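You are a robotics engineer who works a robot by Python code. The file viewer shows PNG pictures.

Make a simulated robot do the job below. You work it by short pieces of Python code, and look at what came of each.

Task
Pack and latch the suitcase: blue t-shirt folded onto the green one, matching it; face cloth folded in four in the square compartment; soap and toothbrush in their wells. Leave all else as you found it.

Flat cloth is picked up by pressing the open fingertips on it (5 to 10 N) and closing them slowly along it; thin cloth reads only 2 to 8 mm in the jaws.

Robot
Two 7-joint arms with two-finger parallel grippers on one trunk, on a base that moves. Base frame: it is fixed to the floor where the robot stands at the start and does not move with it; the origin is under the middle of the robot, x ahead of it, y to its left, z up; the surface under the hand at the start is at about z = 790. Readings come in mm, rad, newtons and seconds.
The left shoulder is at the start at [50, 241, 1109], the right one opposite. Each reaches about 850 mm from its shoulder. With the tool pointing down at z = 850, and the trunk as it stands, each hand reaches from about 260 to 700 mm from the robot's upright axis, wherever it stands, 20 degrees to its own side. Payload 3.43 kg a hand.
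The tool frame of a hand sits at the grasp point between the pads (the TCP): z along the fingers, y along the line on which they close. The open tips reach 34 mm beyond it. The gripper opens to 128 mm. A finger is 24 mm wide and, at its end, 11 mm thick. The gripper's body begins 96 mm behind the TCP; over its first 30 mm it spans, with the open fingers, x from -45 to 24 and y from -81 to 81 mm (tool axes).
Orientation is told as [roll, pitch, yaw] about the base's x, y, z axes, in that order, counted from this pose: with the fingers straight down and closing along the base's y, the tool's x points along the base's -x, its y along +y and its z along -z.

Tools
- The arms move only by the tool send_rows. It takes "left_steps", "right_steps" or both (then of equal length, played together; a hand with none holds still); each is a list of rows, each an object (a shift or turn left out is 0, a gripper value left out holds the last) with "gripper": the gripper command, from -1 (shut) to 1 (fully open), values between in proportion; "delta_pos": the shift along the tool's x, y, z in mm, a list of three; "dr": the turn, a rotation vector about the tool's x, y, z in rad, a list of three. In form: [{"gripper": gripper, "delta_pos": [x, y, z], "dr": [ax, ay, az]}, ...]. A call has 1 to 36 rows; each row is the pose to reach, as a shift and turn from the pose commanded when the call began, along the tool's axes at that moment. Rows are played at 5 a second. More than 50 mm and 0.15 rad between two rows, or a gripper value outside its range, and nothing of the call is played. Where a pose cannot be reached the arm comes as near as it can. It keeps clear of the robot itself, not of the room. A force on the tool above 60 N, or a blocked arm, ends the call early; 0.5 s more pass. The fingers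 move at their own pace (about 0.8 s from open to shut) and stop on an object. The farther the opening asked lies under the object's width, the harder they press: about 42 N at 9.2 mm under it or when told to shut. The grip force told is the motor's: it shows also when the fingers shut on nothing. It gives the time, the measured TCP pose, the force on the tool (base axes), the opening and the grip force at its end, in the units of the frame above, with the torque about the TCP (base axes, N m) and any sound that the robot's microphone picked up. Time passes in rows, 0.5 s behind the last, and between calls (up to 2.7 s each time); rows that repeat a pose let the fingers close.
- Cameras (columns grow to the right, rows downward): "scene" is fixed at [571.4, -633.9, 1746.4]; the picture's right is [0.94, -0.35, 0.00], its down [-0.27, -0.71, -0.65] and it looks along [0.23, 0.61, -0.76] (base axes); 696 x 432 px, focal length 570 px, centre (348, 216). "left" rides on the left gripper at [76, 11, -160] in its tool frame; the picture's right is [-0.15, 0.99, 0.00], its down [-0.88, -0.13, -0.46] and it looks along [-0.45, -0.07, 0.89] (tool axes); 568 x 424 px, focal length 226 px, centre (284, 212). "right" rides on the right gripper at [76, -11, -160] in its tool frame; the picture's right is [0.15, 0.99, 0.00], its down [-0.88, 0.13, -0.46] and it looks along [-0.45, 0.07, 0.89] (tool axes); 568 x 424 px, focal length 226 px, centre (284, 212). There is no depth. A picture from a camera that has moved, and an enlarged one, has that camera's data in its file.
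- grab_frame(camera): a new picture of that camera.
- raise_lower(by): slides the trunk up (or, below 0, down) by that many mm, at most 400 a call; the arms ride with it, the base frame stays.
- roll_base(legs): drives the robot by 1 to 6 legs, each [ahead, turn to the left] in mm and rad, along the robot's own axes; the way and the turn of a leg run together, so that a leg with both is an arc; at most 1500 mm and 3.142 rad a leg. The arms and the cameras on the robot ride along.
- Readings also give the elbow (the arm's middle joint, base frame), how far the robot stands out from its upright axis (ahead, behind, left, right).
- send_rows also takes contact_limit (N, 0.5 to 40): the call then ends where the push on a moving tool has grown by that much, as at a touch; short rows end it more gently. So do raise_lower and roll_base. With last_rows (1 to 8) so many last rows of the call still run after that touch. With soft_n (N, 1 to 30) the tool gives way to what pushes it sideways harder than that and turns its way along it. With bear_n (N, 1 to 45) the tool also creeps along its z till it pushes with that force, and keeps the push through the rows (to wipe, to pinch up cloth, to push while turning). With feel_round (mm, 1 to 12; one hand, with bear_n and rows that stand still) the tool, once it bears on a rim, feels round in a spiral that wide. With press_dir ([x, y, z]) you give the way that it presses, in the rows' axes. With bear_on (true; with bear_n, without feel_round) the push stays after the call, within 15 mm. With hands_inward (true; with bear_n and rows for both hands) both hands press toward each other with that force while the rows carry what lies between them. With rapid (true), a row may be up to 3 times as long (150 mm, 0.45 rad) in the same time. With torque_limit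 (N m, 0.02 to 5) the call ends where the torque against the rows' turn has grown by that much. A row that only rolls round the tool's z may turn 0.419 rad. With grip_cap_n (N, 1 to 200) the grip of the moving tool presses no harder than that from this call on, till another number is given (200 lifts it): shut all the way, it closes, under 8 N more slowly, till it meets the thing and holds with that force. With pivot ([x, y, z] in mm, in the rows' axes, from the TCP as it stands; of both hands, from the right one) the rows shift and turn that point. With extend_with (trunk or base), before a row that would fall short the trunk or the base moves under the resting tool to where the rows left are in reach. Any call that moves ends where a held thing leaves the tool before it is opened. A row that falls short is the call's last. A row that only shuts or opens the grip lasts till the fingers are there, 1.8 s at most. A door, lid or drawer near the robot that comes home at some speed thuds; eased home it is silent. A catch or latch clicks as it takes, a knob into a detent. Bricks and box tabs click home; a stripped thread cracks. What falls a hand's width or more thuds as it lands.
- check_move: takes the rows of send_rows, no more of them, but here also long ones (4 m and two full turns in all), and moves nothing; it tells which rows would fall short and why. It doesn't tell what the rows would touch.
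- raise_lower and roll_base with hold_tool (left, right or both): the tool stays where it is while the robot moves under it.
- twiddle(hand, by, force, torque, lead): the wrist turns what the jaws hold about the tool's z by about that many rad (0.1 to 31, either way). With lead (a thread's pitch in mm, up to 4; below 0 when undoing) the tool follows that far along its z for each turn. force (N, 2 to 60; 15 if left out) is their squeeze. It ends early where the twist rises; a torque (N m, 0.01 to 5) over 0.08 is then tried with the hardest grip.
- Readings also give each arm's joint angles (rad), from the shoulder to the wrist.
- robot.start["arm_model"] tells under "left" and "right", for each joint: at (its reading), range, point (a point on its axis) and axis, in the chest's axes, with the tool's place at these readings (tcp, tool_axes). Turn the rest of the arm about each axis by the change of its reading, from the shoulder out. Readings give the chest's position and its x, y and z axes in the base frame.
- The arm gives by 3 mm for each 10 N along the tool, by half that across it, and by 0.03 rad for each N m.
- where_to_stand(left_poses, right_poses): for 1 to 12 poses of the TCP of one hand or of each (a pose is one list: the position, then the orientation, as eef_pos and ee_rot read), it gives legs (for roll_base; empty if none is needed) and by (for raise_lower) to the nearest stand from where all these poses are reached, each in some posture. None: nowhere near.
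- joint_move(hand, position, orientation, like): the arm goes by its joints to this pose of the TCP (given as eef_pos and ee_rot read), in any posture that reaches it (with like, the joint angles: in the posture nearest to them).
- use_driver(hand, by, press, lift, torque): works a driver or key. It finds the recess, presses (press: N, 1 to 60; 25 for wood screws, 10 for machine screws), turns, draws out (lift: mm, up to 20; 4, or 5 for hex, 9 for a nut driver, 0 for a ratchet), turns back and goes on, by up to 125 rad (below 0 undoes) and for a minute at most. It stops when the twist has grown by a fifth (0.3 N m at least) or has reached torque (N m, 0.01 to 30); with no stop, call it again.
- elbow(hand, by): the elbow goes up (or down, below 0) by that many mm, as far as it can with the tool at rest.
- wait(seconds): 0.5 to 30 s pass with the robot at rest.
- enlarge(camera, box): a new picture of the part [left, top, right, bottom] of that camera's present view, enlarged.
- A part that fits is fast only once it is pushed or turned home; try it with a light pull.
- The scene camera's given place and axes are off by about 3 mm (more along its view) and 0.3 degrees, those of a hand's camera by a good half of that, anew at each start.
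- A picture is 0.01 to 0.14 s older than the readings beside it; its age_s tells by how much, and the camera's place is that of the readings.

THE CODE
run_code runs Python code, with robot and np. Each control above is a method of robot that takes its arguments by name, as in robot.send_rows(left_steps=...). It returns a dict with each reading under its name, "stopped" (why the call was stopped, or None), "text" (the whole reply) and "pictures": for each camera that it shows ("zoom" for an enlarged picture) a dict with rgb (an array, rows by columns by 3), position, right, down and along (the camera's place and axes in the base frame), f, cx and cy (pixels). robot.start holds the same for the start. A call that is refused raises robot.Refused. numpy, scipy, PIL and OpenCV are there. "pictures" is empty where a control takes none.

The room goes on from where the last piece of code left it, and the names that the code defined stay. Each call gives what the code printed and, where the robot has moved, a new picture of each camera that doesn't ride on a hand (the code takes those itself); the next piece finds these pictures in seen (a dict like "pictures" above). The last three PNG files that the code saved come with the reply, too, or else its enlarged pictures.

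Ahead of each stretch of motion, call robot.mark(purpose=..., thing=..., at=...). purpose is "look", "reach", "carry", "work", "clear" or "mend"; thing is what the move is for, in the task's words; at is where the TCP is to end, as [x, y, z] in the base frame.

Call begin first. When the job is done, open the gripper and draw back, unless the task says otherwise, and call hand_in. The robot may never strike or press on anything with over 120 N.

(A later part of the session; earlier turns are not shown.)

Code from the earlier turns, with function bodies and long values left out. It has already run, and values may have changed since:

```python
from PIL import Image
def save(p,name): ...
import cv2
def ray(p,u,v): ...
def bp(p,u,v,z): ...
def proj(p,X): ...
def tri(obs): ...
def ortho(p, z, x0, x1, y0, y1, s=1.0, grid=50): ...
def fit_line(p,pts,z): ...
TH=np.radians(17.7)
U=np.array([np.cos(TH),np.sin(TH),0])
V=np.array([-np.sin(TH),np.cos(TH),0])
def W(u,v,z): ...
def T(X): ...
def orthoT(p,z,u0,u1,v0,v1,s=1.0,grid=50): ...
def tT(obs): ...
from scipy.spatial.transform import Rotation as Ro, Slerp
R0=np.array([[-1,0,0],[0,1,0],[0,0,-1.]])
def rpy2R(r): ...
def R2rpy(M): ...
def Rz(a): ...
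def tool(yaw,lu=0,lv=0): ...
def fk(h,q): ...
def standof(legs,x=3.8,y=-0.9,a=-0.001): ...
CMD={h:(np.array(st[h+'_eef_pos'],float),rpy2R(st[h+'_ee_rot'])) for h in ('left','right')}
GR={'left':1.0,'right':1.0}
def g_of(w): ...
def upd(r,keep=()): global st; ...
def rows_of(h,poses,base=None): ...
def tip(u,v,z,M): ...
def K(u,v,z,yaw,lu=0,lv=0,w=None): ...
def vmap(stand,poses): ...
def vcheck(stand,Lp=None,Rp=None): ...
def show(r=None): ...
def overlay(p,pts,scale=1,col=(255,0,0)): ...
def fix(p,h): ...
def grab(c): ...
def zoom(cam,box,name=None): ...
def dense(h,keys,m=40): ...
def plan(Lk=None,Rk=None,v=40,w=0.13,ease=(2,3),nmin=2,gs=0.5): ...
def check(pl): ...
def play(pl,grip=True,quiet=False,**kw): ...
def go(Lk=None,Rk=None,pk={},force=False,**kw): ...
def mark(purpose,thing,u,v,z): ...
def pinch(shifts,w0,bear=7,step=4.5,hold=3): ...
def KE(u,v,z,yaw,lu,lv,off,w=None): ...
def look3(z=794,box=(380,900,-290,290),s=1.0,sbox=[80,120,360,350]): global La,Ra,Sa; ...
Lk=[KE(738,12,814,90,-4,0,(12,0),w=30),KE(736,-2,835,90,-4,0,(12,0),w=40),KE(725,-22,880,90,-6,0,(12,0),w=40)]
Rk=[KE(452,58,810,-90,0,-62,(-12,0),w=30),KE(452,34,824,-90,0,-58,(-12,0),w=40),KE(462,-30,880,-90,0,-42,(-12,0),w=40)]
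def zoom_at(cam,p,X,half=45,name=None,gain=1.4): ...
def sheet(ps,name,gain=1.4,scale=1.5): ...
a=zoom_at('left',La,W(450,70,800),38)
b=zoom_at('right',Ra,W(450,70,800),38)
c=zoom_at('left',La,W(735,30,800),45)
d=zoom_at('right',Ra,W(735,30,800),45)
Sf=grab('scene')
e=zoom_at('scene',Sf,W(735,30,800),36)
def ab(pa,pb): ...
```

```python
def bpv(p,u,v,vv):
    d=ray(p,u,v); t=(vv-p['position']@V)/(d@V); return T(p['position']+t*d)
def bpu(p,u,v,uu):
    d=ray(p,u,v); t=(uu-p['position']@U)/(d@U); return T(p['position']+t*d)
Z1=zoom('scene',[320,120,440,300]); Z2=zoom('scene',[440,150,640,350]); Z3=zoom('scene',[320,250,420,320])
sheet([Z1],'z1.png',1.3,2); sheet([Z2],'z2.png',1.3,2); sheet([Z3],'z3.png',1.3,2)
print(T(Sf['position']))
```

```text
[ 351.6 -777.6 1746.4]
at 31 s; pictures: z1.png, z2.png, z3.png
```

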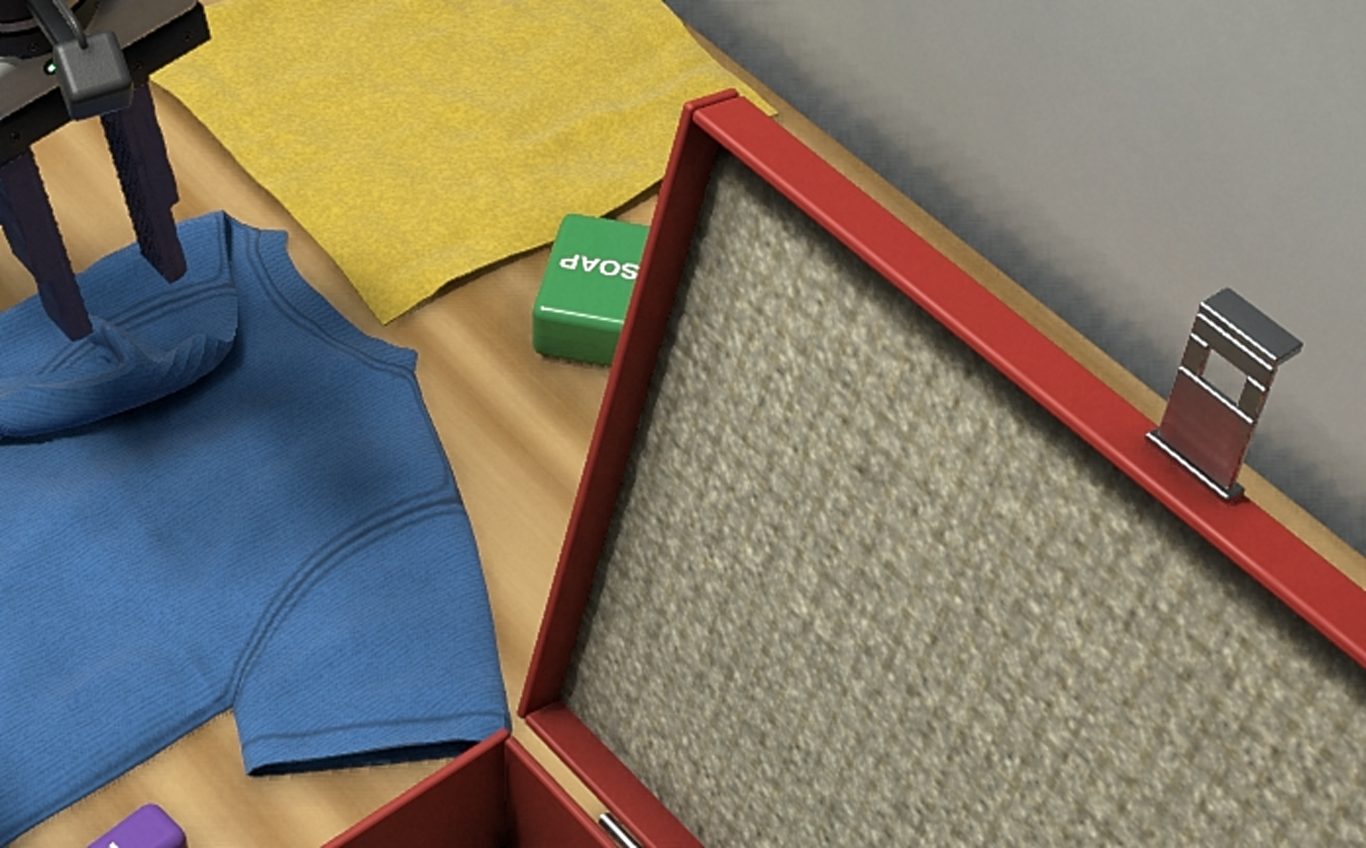

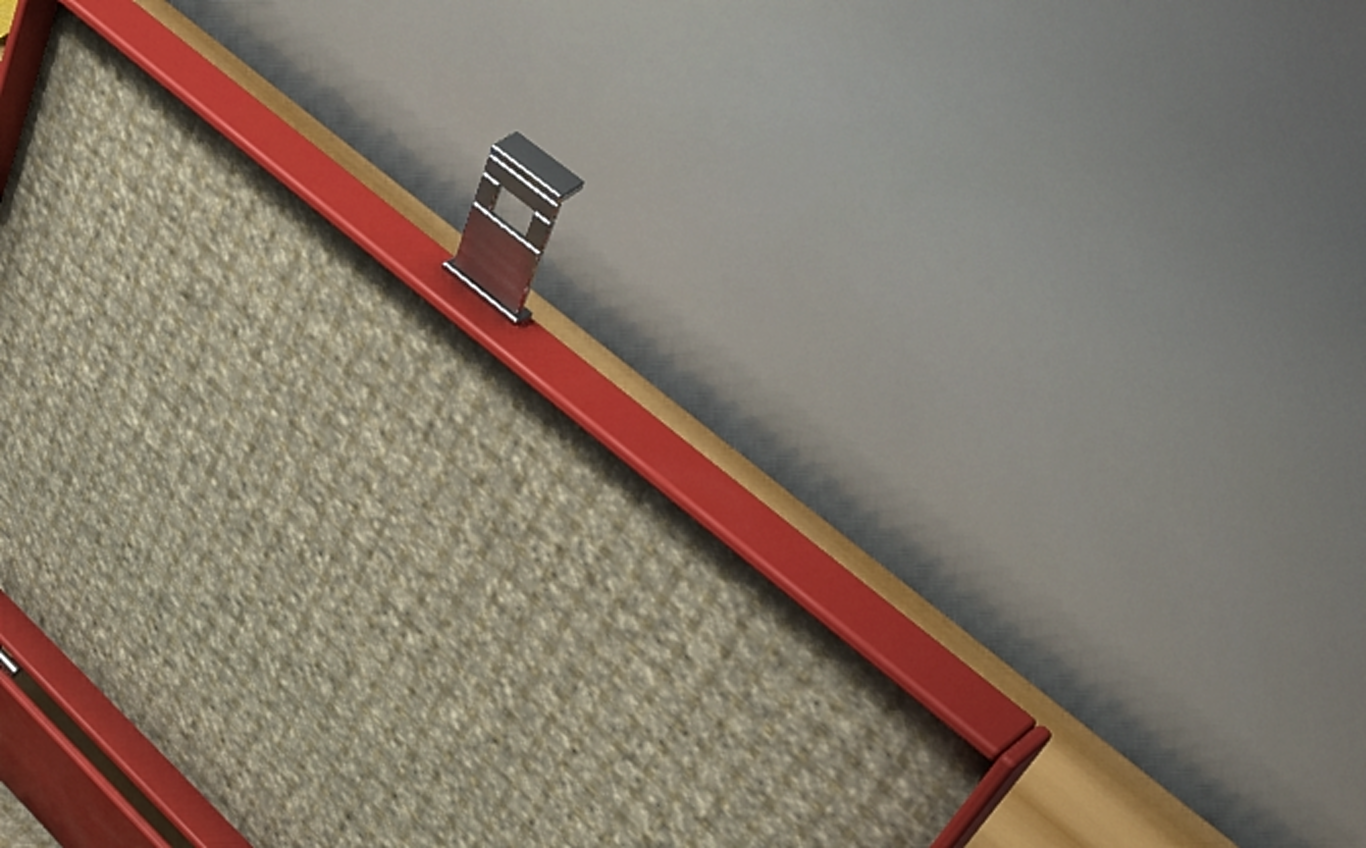

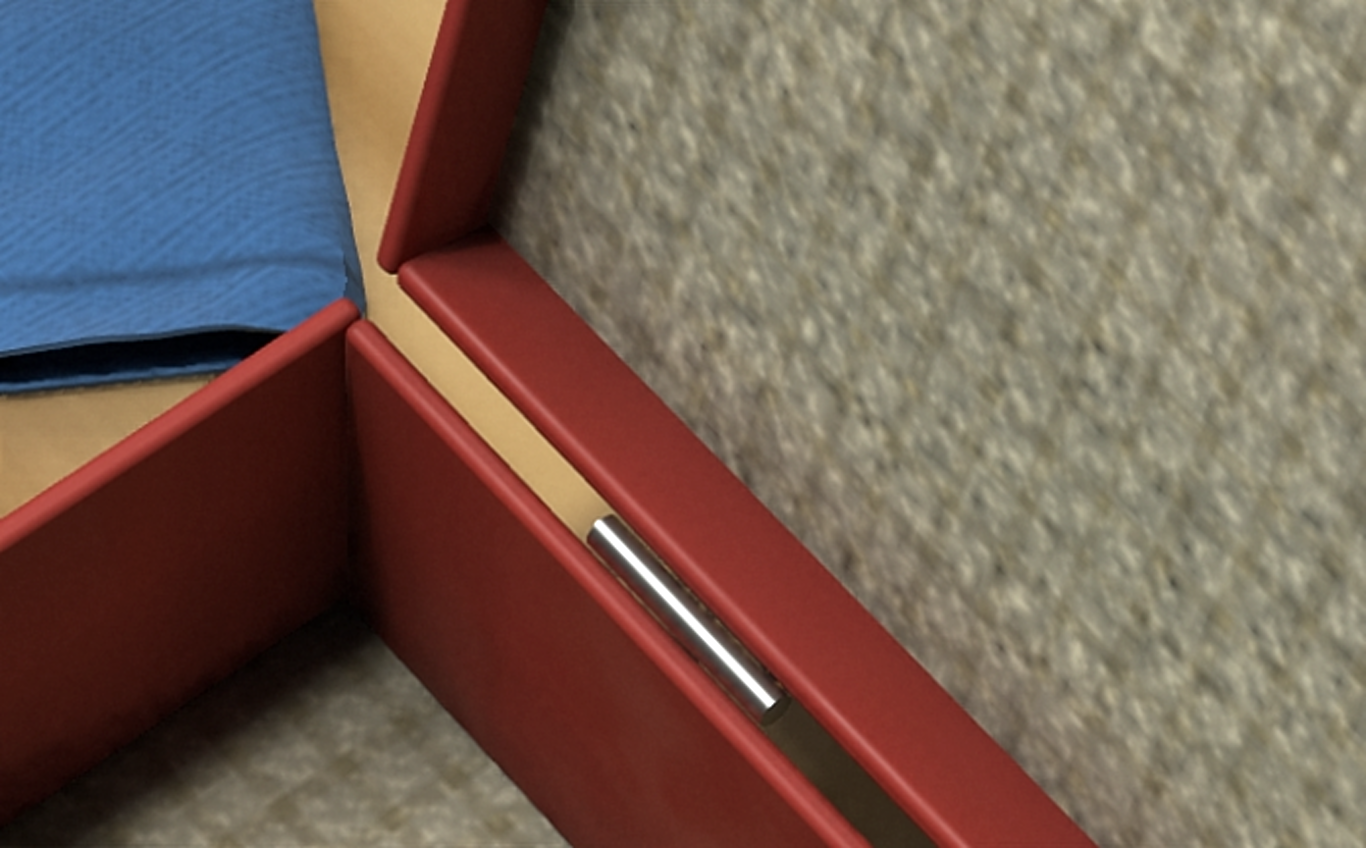

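```python
k=1366/696
print('case BL top',T(bp(Z3,345/k,300/k,868)))
print('lid rim bottom',bpv(Z1,520/k,715/k,-292),'top',bpv(Z1,684/k,106/k,-292),'top back',bpv(Z1,735/k,90/k,-292))
zt=bpv(Z1,684/k,106/k,-292)[2]
print('lid right top',T(bp(Z2,1005/k,762/k,zt)))
print('hinge',T(bp(Z3,598/k,528/k,870)),T(bp(Z3,772/k,708/k,870)))
print('hasp hinge',T(bp(Z2,446/k,265/k,zt+1)),T(bp(Z2,522/k,320/k,zt+1)))
```

```text
case BL top [ 722.3 -290.9  868. ]
lid rim bottom [ 729.3 -292.   872.6] top [ 798.7 -292.  1155.4] top back [ 821.2 -292.  1149.9]
lid right top [ 799.3 -706.1 1155.4]
hinge [ 725.8 -348.2  870. ] [ 726.  -388.3  870. ]
hasp hinge [ 811.8 -485.5 1156.4] [ 813.6 -516.5 1156.4]
at 31 s; pictures: none, as the robot has not moved
```

```python
mark('reach','blue t-shirt',740,70,850)
Lk=[KE(738,55,862,30,-5,5,(0,4),w=12),KE(740,73,822,0,-6,8,(0,4),w=8)]
Rk=[K(660,-180,885,-35,-14,-12,w=34),KE(724,-221,822,-10,-20,0,(12,0),w=31)]
go(Lk,Rk)
La,Ra=grab('left'),grab('right')
Image.fromarray(np.hstack([orthoT(La,797,640,860,-60,140,3.5,25),orthoT(Ra,793,640,860,-330,-130,3.5,25)])).save('o2.png')
Image.fromarray(np.hstack([La['rgb'],Ra['rgb']])).resize((1704,636),Image.LANCZOS).save('o3.png')
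```

```text
16 rows; every row is in reach
t 34.6 stopped None base [138.3  -3.2] 0.3 chest z 1108.0
  left tip [740.5  68.2 822.9] z [0.11, -0.14, -0.98] y [0.01, 0.99, -0.14] w 8.8 gf 0.0 F [ 0.2  0.8 -0.9] elb [ 490.1  305.5 1128. ] q [1.65, 0.28, -1.79, 1.1, -1.39, 1.25, -2.35]
  right tip [ 735.3 -223.8  825. ] z [0.35, 0.0, -0.94] y [0.16, 0.98, 0.06] w 33.2 gf 0.1 F [-0.1  0.7  0.6] elb [ 433.2 -438.5 1110. ] q [1.59, 0.74, -1.69, 1.6, -1.84, 1.24, -2.04]
at 35 s; pictures: scene, o2.png, o3.png
```

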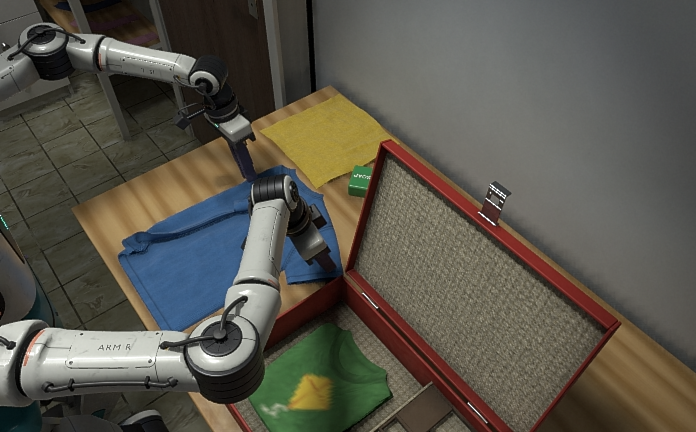

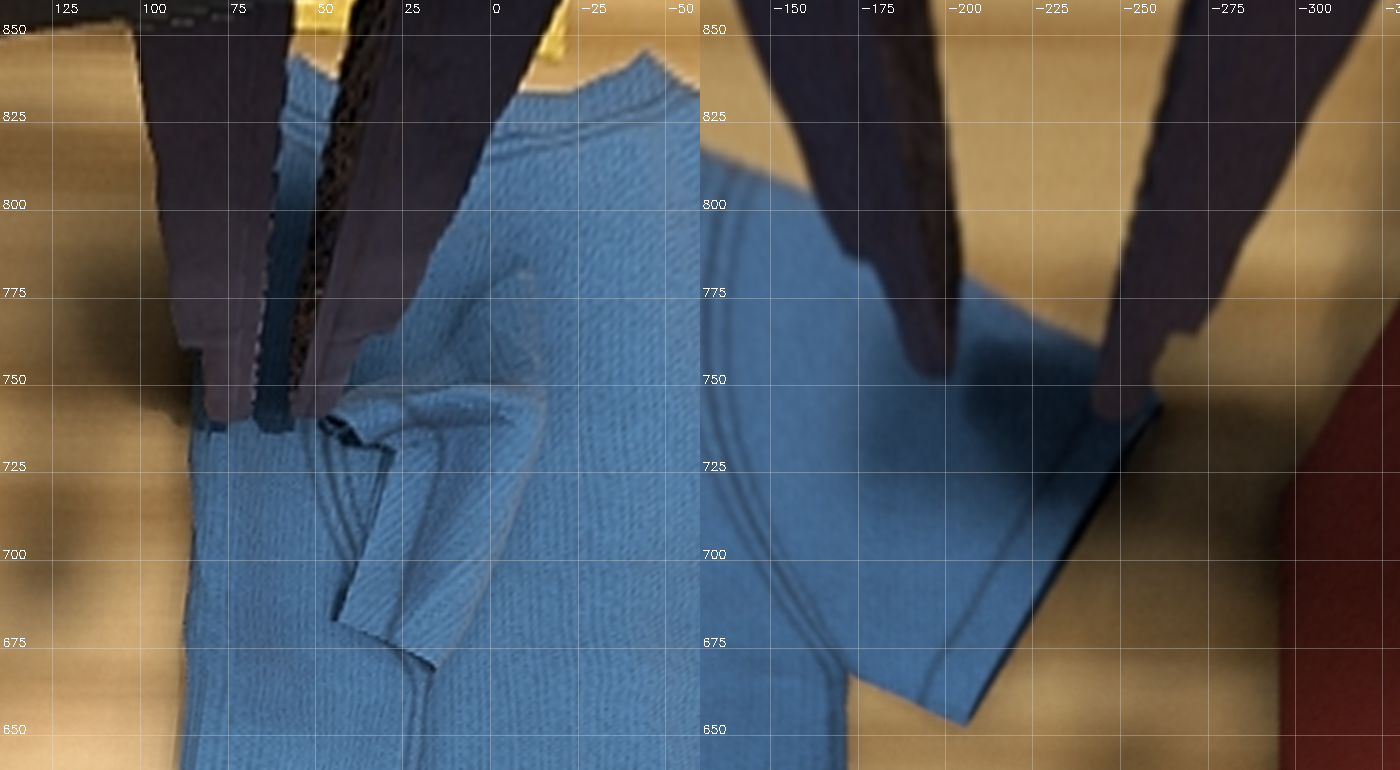

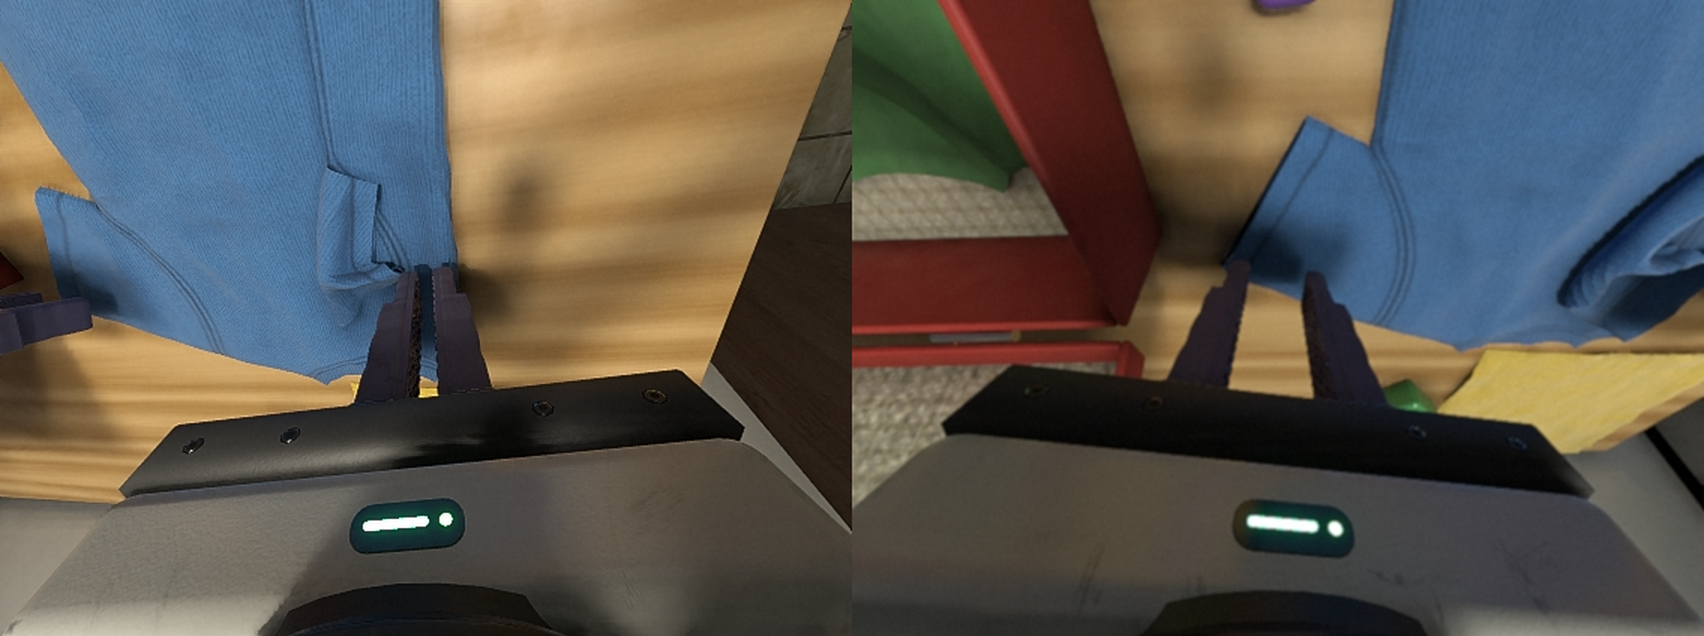

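```python
mark('work','blue t-shirt',737,10,830)
ps=[KE(740,73,z,0,-6,8,(0,4),w=8)[:2] for z in (812,804,804,804,804,804)]
r=robot.send_rows(left_steps=rows_of('left',ps),bear_n=5); upd(r,keep=['right']); show()
p0,M0=CMD['left']; zpin=T(p0+M0@np.array([0,4,34.]))[2]; print('pin z',zpin)
ws=[8+8*i for i in range(1,16)]+[128,128]
ps=[]
for i,w in enumerate(ws):
    wl=ws[i-1] if i else 8       # the fingers follow about one row late
    t=min(8,np.degrees(np.arctan(4.0/wl)))
    k_=KE(740,73,zpin,0,-6,t,(0,wl/2)); ps.append((k_[0],k_[1],g_of(w)))
r=robot.send_rows(left_steps=rows_of('left',ps),bear_n=5); upd(r,keep=['right']); GR['left']=1.0; show()
La,Ra=grab('left'),grab('right')
Image.fromarray(np.hstack([orthoT(La,797,600,880,-150,140,2.5,25),orthoT(Ra,795,600,880,-290,100,2.5,25)])).save('o2.png')
Image.fromarray(np.hstack([La['rgb'],Ra['rgb']])).resize((1704,636),Image.LANCZOS).save('o3.png')
```

```text
t 36.5 stopped None base [138.3  -3.2] 0.3 chest z 1108.0
  left tip [741.9  67.2 795. ] z [0.11, -0.14, -0.98] y [0.01, 0.99, -0.14] w 7.7 gf 0.0 F [1.6 0.8 3.8] elb [ 491.7  300.7 1112. ] q [1.6, 0.26, -1.8, 1.08, -1.41, 1.21, -2.37]
  right tip [ 734.9 -223.7  825.5] z [0.35, 0.0, -0.94] y [0.16, 0.98, 0.06] w 33.2 gf 0.1 F [-0.1  0.6  0.5] elb [ 433.2 -438.5 1110. ] q [1.59, 0.74, -1.69, 1.6, -1.84, 1.24, -2.04]
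  > left_mean force: [0.9, 1.44, 1.99]
  > right_mean force: [-0.33, 0.59, 0.57]
pin z 794.4710169171743
t 40.2 stopped None base [138.3  -3.1] 0.3 chest z 1108.0
  left tip [740.6  10.9 794.7] z [0.11, -0.02, -0.99] y [-0.0, 1.0, -0.02] w 128.1 gf 0.8 F [1.4 2.8 5.1] elb [ 498.1  222.1 1113. ] q [1.6, 0.01, -1.84, 0.87, -1.44, 1.3, -2.29]
  right tip [ 735.  -223.6  825.7] z [0.35, 0.0, -0.94] y [0.16, 0.98, 0.06] w 33.2 gf 0.2 F [-0.2  1.1  0. ] elb [ 433.2 -438.5 1110. ] q [1.59, 0.74, -1.69, 1.6, -1.84, 1.24, -2.04]
at 40 s; pictures: scene, o2.png, o3.png
```

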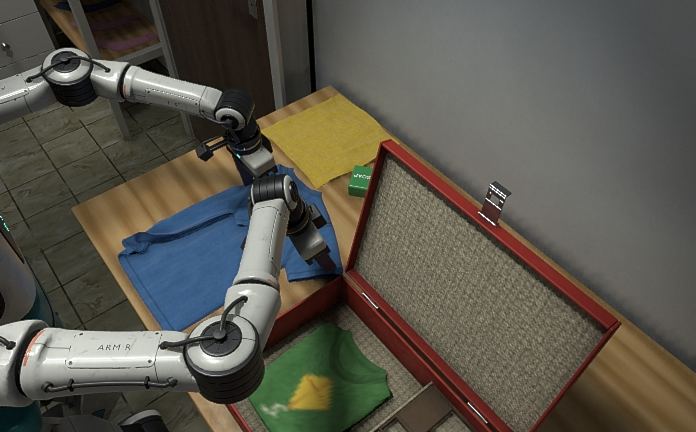

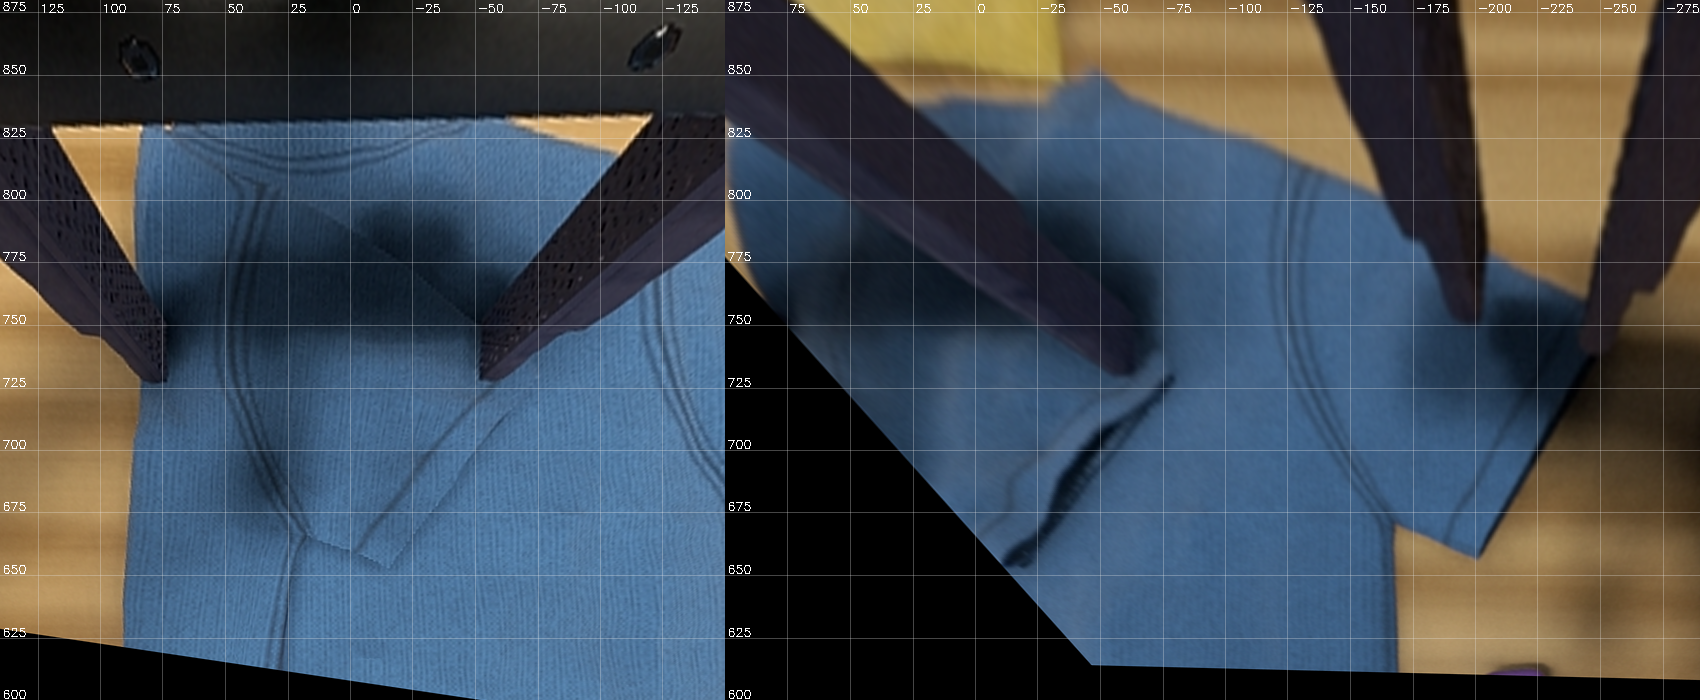

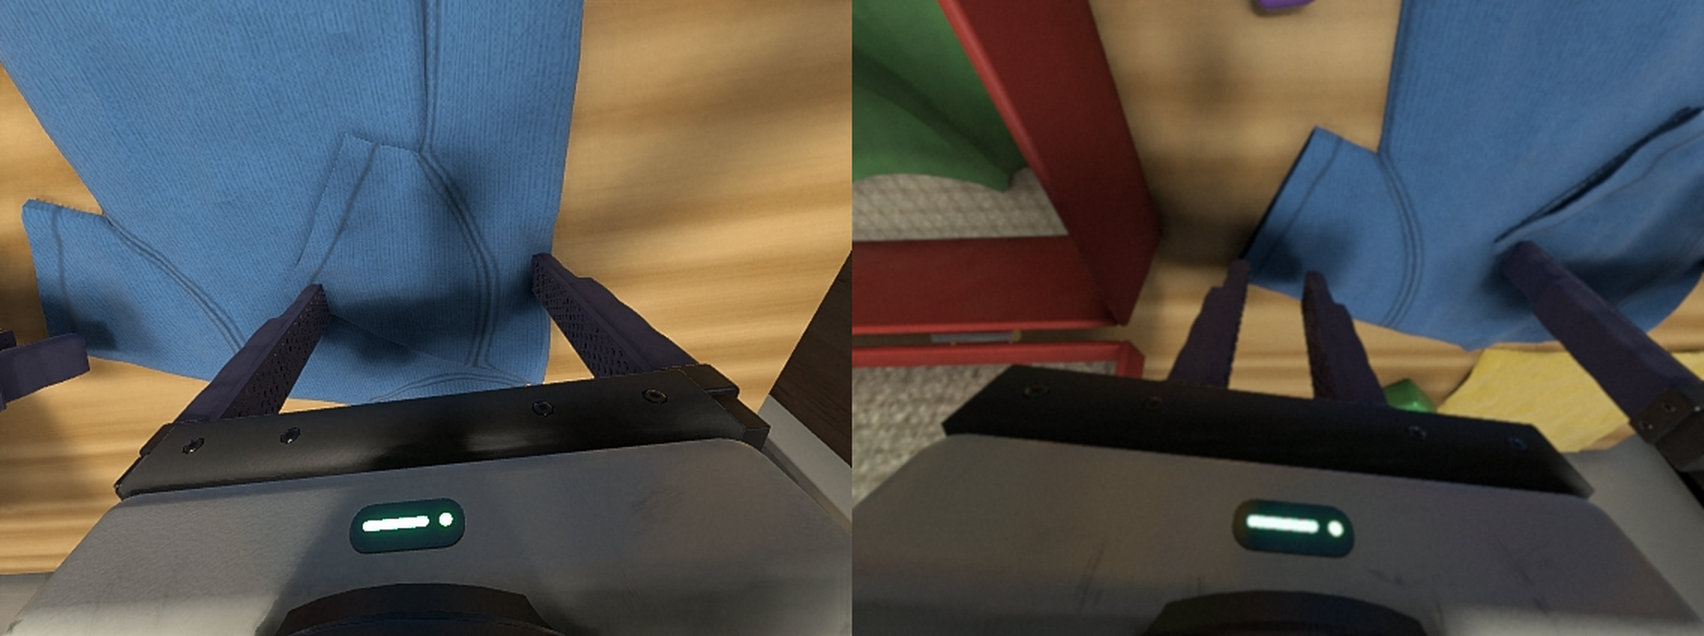

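```python
def tool2(yaw,lf=0,ly=0):
    """yaw in table axes; wrist leans toward the hand's own forward (away from the camera) by lf, and toward its +y by ly"""
    return Rz(TH+np.radians(yaw))@Ro.from_rotvec([0,np.radians(lf),0]).as_matrix()@Ro.from_rotvec([-np.radians(ly),0,0]).as_matrix()@R0
def K2(u,v,z,yaw,lf=0,ly=0,off=(0,0),w=None):
    M=tool2(yaw,lf,ly); return (W(u,v,z)-M@np.array([off[0],off[1],34.]),M,None if w is None else g_of(w))
mark('reach','blue t-shirt',505,88,860)
Lk=[K2(728,14,825,0,-6,2,w=120),K2(600,60,850,-30,-2,5,w=50),K2(508,88,828,-53,0,8,(0,4),w=8)]
go(Lk,None)
La=grab('left')
Image.fromarray(orthoT(La,797,380,600,-40,160,4,25)).save('o2.png')
Sf=grab('scene'); e=zoom_at('scene',Sf,W(460,60,800),36); a=zoom_at('left',La,W(460,65,800),60); sheet([e,a],'z3.png')
```

```text
11 rows; every row is in reach
t 42.9 stopped None base [138.3  -3.1] 0.3 chest z 1109.3
  left tip [504.1  83.6 826.3] z [-0.11, -0.1, -0.99] y [0.79, 0.6, -0.15] w 7.3 gf 0.1 F [ 0.8  0.4 -0.8] elb [ 453.8  395.8 1138. ] q [1.69, 0.59, -1.76, 1.97, -1.39, 1.35, -2.73]
  right tip [ 735.3 -223.7  825.4] z [0.35, 0.0, -0.94] y [0.16, 0.98, 0.06] w 33.2 gf 0.1 F [0.2 0.4 0.8] elb [ 433.2 -438.5 1111. ] q [1.59, 0.74, -1.69, 1.6, -1.84, 1.24, -2.04]
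at 43 s; pictures: scene, o2.png, z3.png
```

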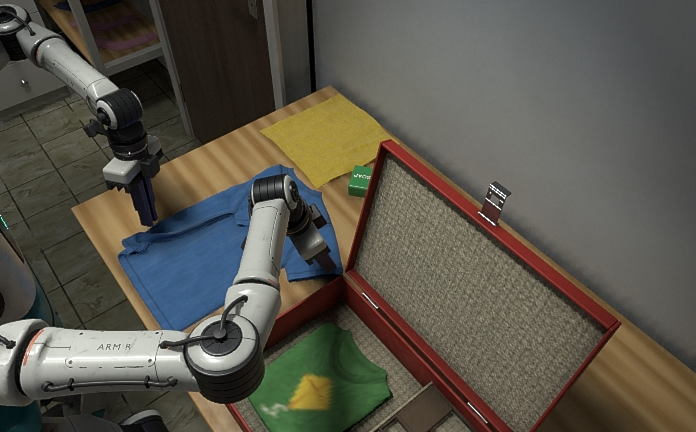

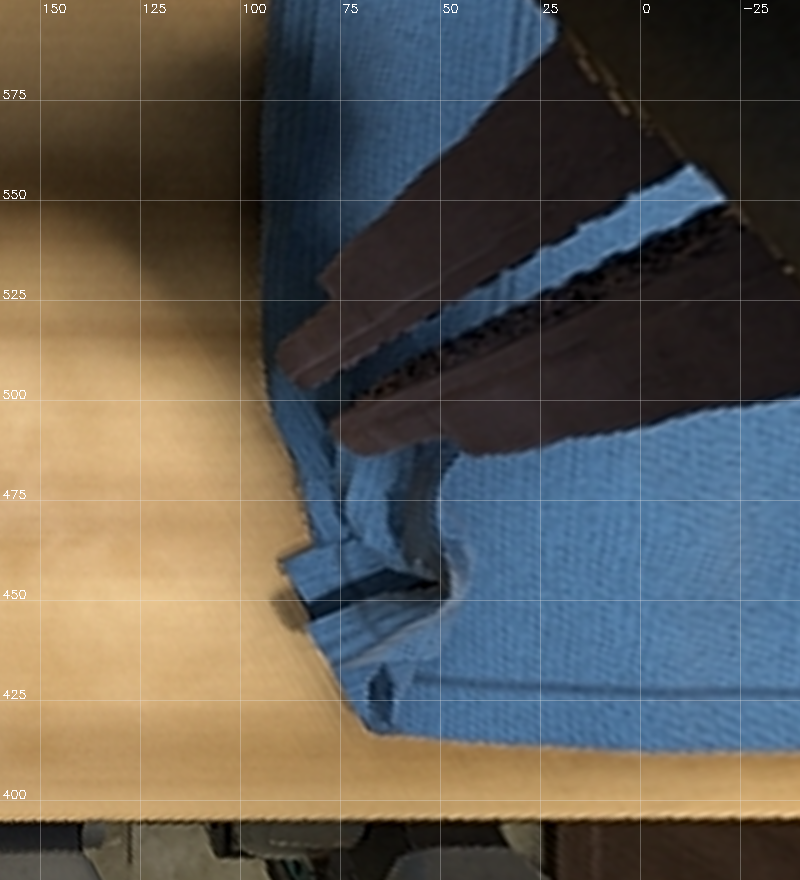

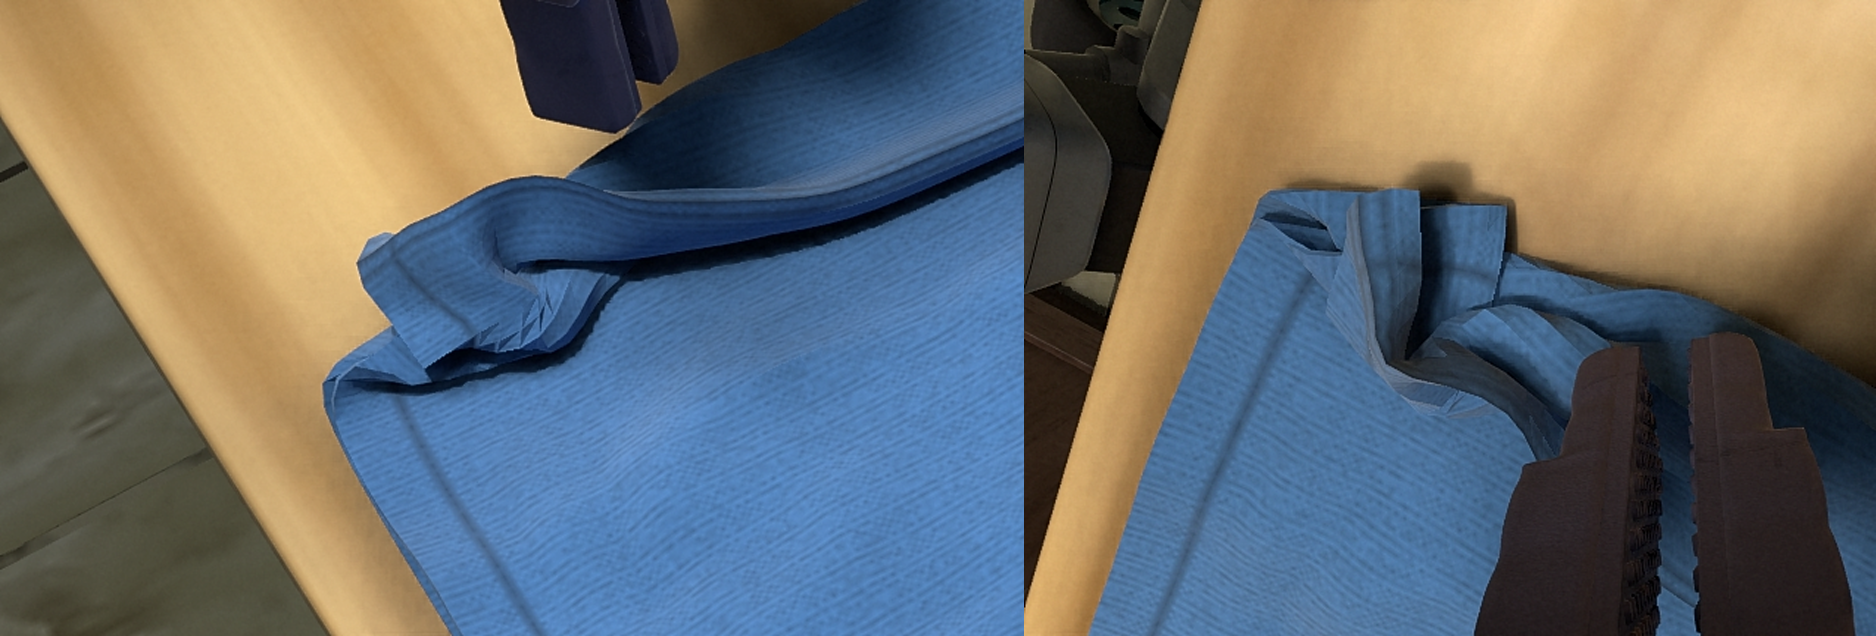

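```python
def spread(h,u,v,yaw,side,lf=0,w0=8,w1=128,zs=(812,804),clear=4.0,bear=5,step=8):
    """pin with the finger on the tool's side*y at (u,v); the other finger sweeps away"""
    other=[x for x in CMD if x!=h]
    ps=[K2(u,v,z,yaw,lf,side*8,(0,side*w0/2))[:2] for z in list(zs)+[zs[-1]]*4]
    r=robot.send_rows(**{h+'_steps':rows_of(h,ps)},bear_n=bear); upd(r,keep=other)
    p0,M0=CMD[h]; zpin=T(p0+M0@np.array([0,side*w0/2,34.]))[2]; print('pin z',round(zpin,1),r[h+'_ft_force'])
    ws=list(np.arange(w0+step,w1-2,step))+[w1]*2; ps=[]
    for i,w in enumerate(ws):
        wl=ws[i-1] if i else w0
        k_=K2(u,v,zpin,yaw,lf,side*min(8,np.degrees(np.arctan(clear/wl))),(0,side*wl/2)); ps.append((k_[0],k_[1],g_of(w)))
    r=robot.send_rows(**{h+'_steps':rows_of(h,ps)},bear_n=bear); upd(r,keep=other); GR[h]=g_of(w1); show()
mark('work','blue t-shirt',460,54,829)
spread('left',507,87,-54,1,w1=116)
La=grab('left')
Image.fromarray(orthoT(La,797,380,600,-40,160,4,25)).save('o2.png')
Sf=grab('scene'); e=zoom_at('scene',Sf,W(460,60,800),36); a=zoom_at('left',La,W(460,65,800),60); sheet([e,a],'z3.png')
```

```text
pin z 795.7 [0.6, -0.1, 1.6]
t 47.7 stopped None base [138.3  -3.1] 0.3 chest z 1109.3
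  left tip [460.7  53.1 794.1] z [-0.01, -0.01, -1.0] y [0.81, 0.59, -0.02] w 115.8 gf 0.7 F [2.2 0.9 4.3] elb [ 476.9  349.6 1132. ] q [1.66, 0.43, -1.82, 2.12, -1.59, 1.33, -2.41]
  right tip [ 735.1 -223.7  825.3] z [0.35, 0.0, -0.94] y [0.16, 0.98, 0.06] w 33.2 gf 0.1 F [-0.1  1.   0.7] elb [ 433.2 -438.5 1111. ] q [1.59, 0.74, -1.69, 1.6, -1.84, 1.24, -2.04]
at 48 s; pictures: scene, o2.png, z3.png
```

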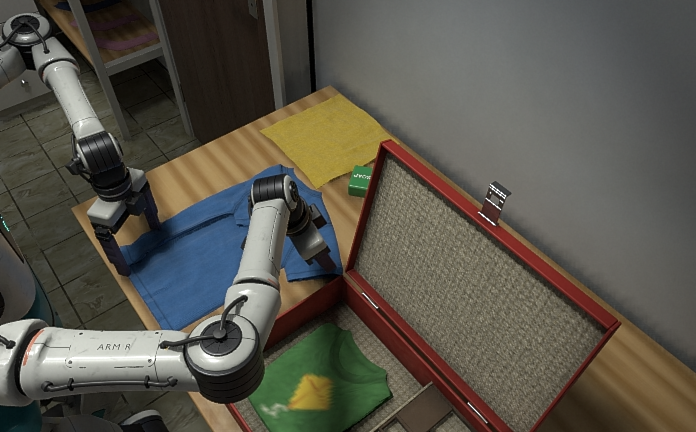

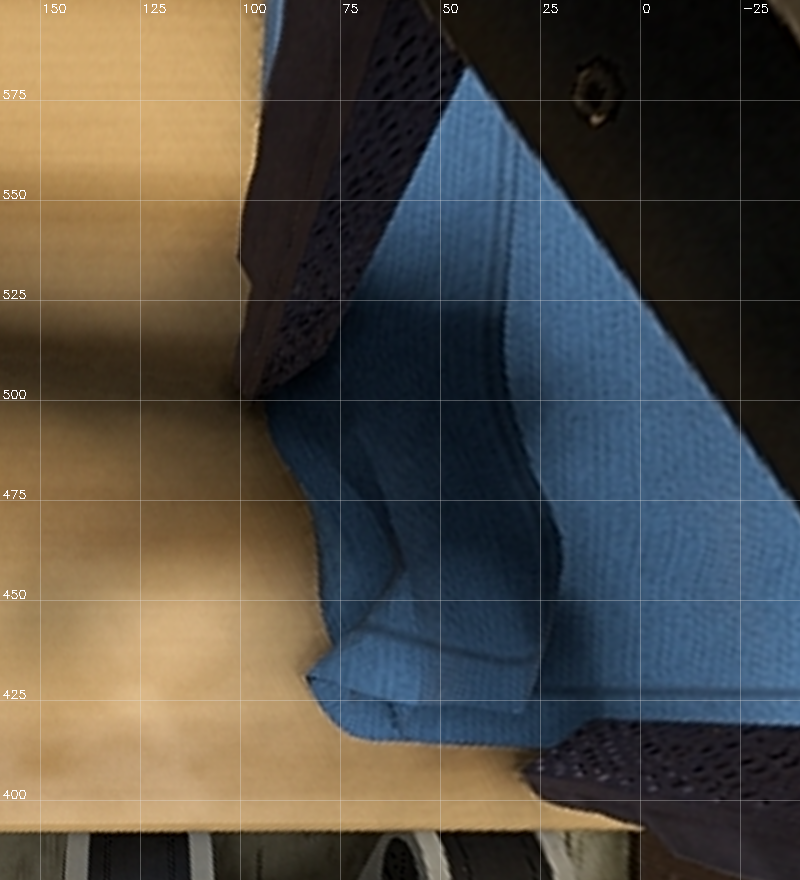

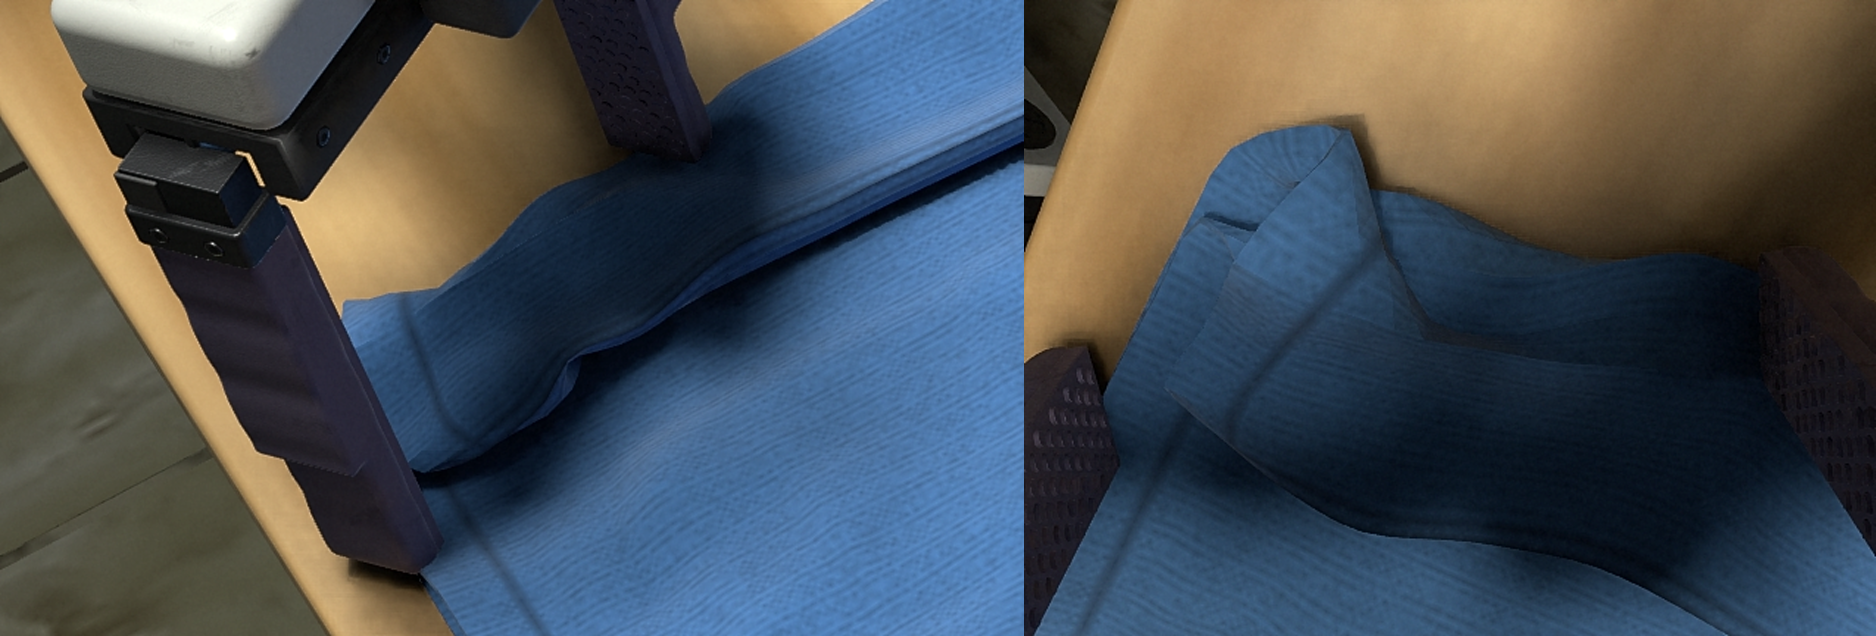

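```python
Lk=[K2(458,48,822,-50,0,0,w=110),K2(440,-60,850,-20,3,0,w=55),K2(426,-144,818,0,3,0,w=31)]
def arc(u,v0,v1,z0,z1,h,y0,y1,lf,ly1,off,n=8):
    out=[]
    for a in np.linspace(0,np.pi,n+1)[1:]:
        s=a/np.pi
        out.append(K2(u,(v0+v1)/2+(v0-v1)/2*np.cos(a),z0+(z1-z0)*s+h*np.sin(a),y0+(y1-y0)*s,lf,ly1*s,off))
    return out
Lf=arc(426,-130,-64,792,802,30,0,0,3,48,(0,2)); Rf=arc(724,-205,-4,792,806,84,-10,5,-20,28,(12,2))
Rh=K2(724,-220,820,-10,-20,0,(12,0))
print(vcheck(None,Lk+[K2(426,-144,792,0,3,0)]+Lf,[Rh]*3+[K2(724,-220,792,-10,-20,0,(12,0))]+Rf))
mark('reach','blue t-shirt',426,-144,850)
go(Lk,[K2(724,-220.6,822,-10,-20,0,(12,0),w=33)]*2+[K2(724,-220,818,-10,-20,0,(12,0),w=33)])
La,Ra=grab('left'),grab('right')
Image.fromarray(np.hstack([orthoT(La,793,370,590,-250,-50,3.5,25),orthoT(Ra,793,640,860,-330,-130,3.5,25)])).save('o2.png')
```

```text
every row is in reach
10 rows; every row is in reach
t 50.1 stopped None base [138.3  -3.1] 0.3 chest z 1108.9
  left tip [ 423.8 -144.3  818.1] z [-0.07, -0.01, -1.0] y [0.01, 1.0, -0.01] w 30.8 gf 0.1 F [ 0.4  1.3 -0.3] elb [ 483.2  149.1 1145. ] q [1.7, -0.23, -1.74, 1.58, -1.38, 1.35, -1.38]
  right tip [ 735.7 -222.9  821.1] z [0.34, -0.06, -0.94] y [0.18, 0.98, -0.0] w 33.2 gf 0.1 F [-1.   0.7  0. ] elb [ 442.2 -426.6 1112. ] q [1.6, 0.69, -1.71, 1.59, -1.88, 1.28, -2.0]
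at 50 s; pictures: scene, o2.png
```

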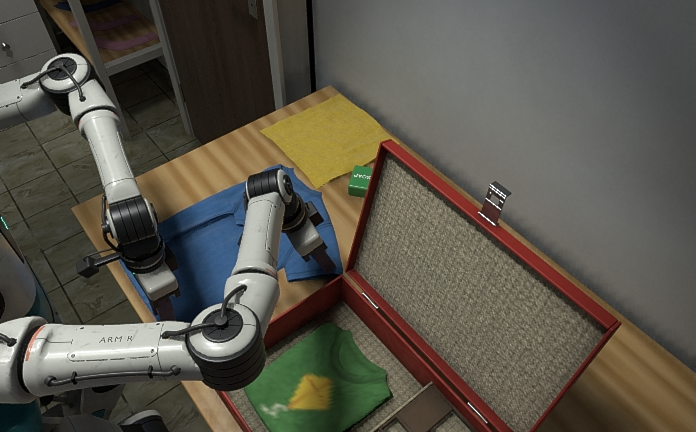

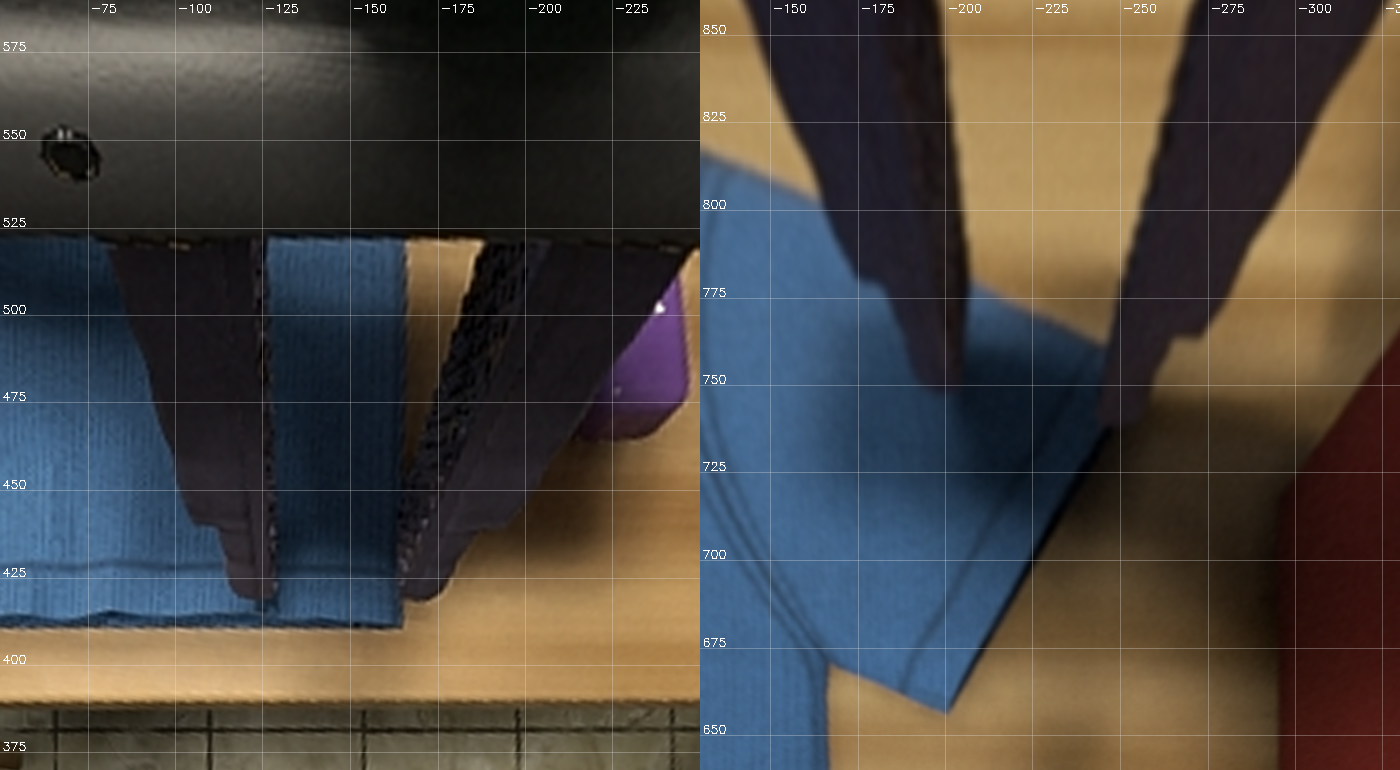

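```python
def touch(targets,bear=7,still=5):
    args={}
    for h,ks in targets.items():
        ps=[k[:2] for k in ks]; args[h+'_steps']=rows_of(h,ps+[ps[-1]]*still)
    r=robot.send_rows(bear_n=bear,**args); upd(r,keep=[h for h in CMD if h not in targets]); show(r); return r
mark('work','blue t-shirt',725,-203,826)
touch({'left':[K2(426,-143,z,0,3,0) for z in (808,800)],'right':[K2(726,-217,z,-10,-20,0,(12,0)) for z in (808,800)]})
pinch({'left':(0,13,0),'right':(2.4,14,0)},32,step=4)
La,Ra=grab('left'),grab('right')
za=zoom('left',[214,130,354,235]); zb=zoom('right',[214,130,354,235]); sheet([za,zb],'z1.png')
Image.fromarray(np.hstack([orthoT(La,793,370,590,-250,120,2.5,25),orthoT(Ra,793,600,880,-280,120,2.5*220/280,25)])).save('o2.png')
```

```text
t 51.7 stopped None base [138.3  -3.2] 0.3 chest z 1109.0
  left tip [ 423.4 -143.5  792.4] z [-0.06, -0.0, -1.0] y [0.01, 1.0, -0.0] w 30.8 gf 0.4 F [ 0.6 -0.1  7.4] elb [ 484.5  146.6 1131. ] q [1.66, -0.24, -1.79, 1.57, -1.42, 1.31, -1.38]
  right tip [ 741.2 -219.7  796.3] z [0.35, -0.06, -0.94] y [0.18, 0.98, -0.0] w 33.2 gf 0.1 F [-3.   1.   6.4] elb [ 446.6 -419.6 1100. ] q [1.55, 0.66, -1.73, 1.55, -1.92, 1.24, -1.99]
  > left_mean force: [0.65, 0.17, 4.5]
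  > right_mean force: [-2.29, 0.37, 3.86]
t 54.1 stopped None base [138.3  -3.2] 0.3 chest z 1108.9
  left tip [ 422.7 -131.3  792.4] z [-0.06, -0.01, -1.0] y [0.01, 1.0, -0.01] w 3.8 gf 42.0 F [ 1.3 -1.3  8.1] elb [ 487.5  159.3 1133. ] q [1.67, -0.2, -1.79, 1.63, -1.43, 1.3, -1.36]
  right tip [ 744.6 -207.4  796.4] z [0.35, -0.07, -0.93] y [0.18, 0.98, -0.0] w 4.2 gf 6.2 F [-1.3 -0.9  6.4] elb [ 452.8 -410.1 1099. ] q [1.55, 0.63, -1.73, 1.53, -1.92, 1.24, -1.97]
  > left_mean force: [2.05, -1.1, 8.33]
  > right_mean force: [-1.45, -1.92, 8.03]
at 54 s; pictures: scene, z1.png, o2.png
```

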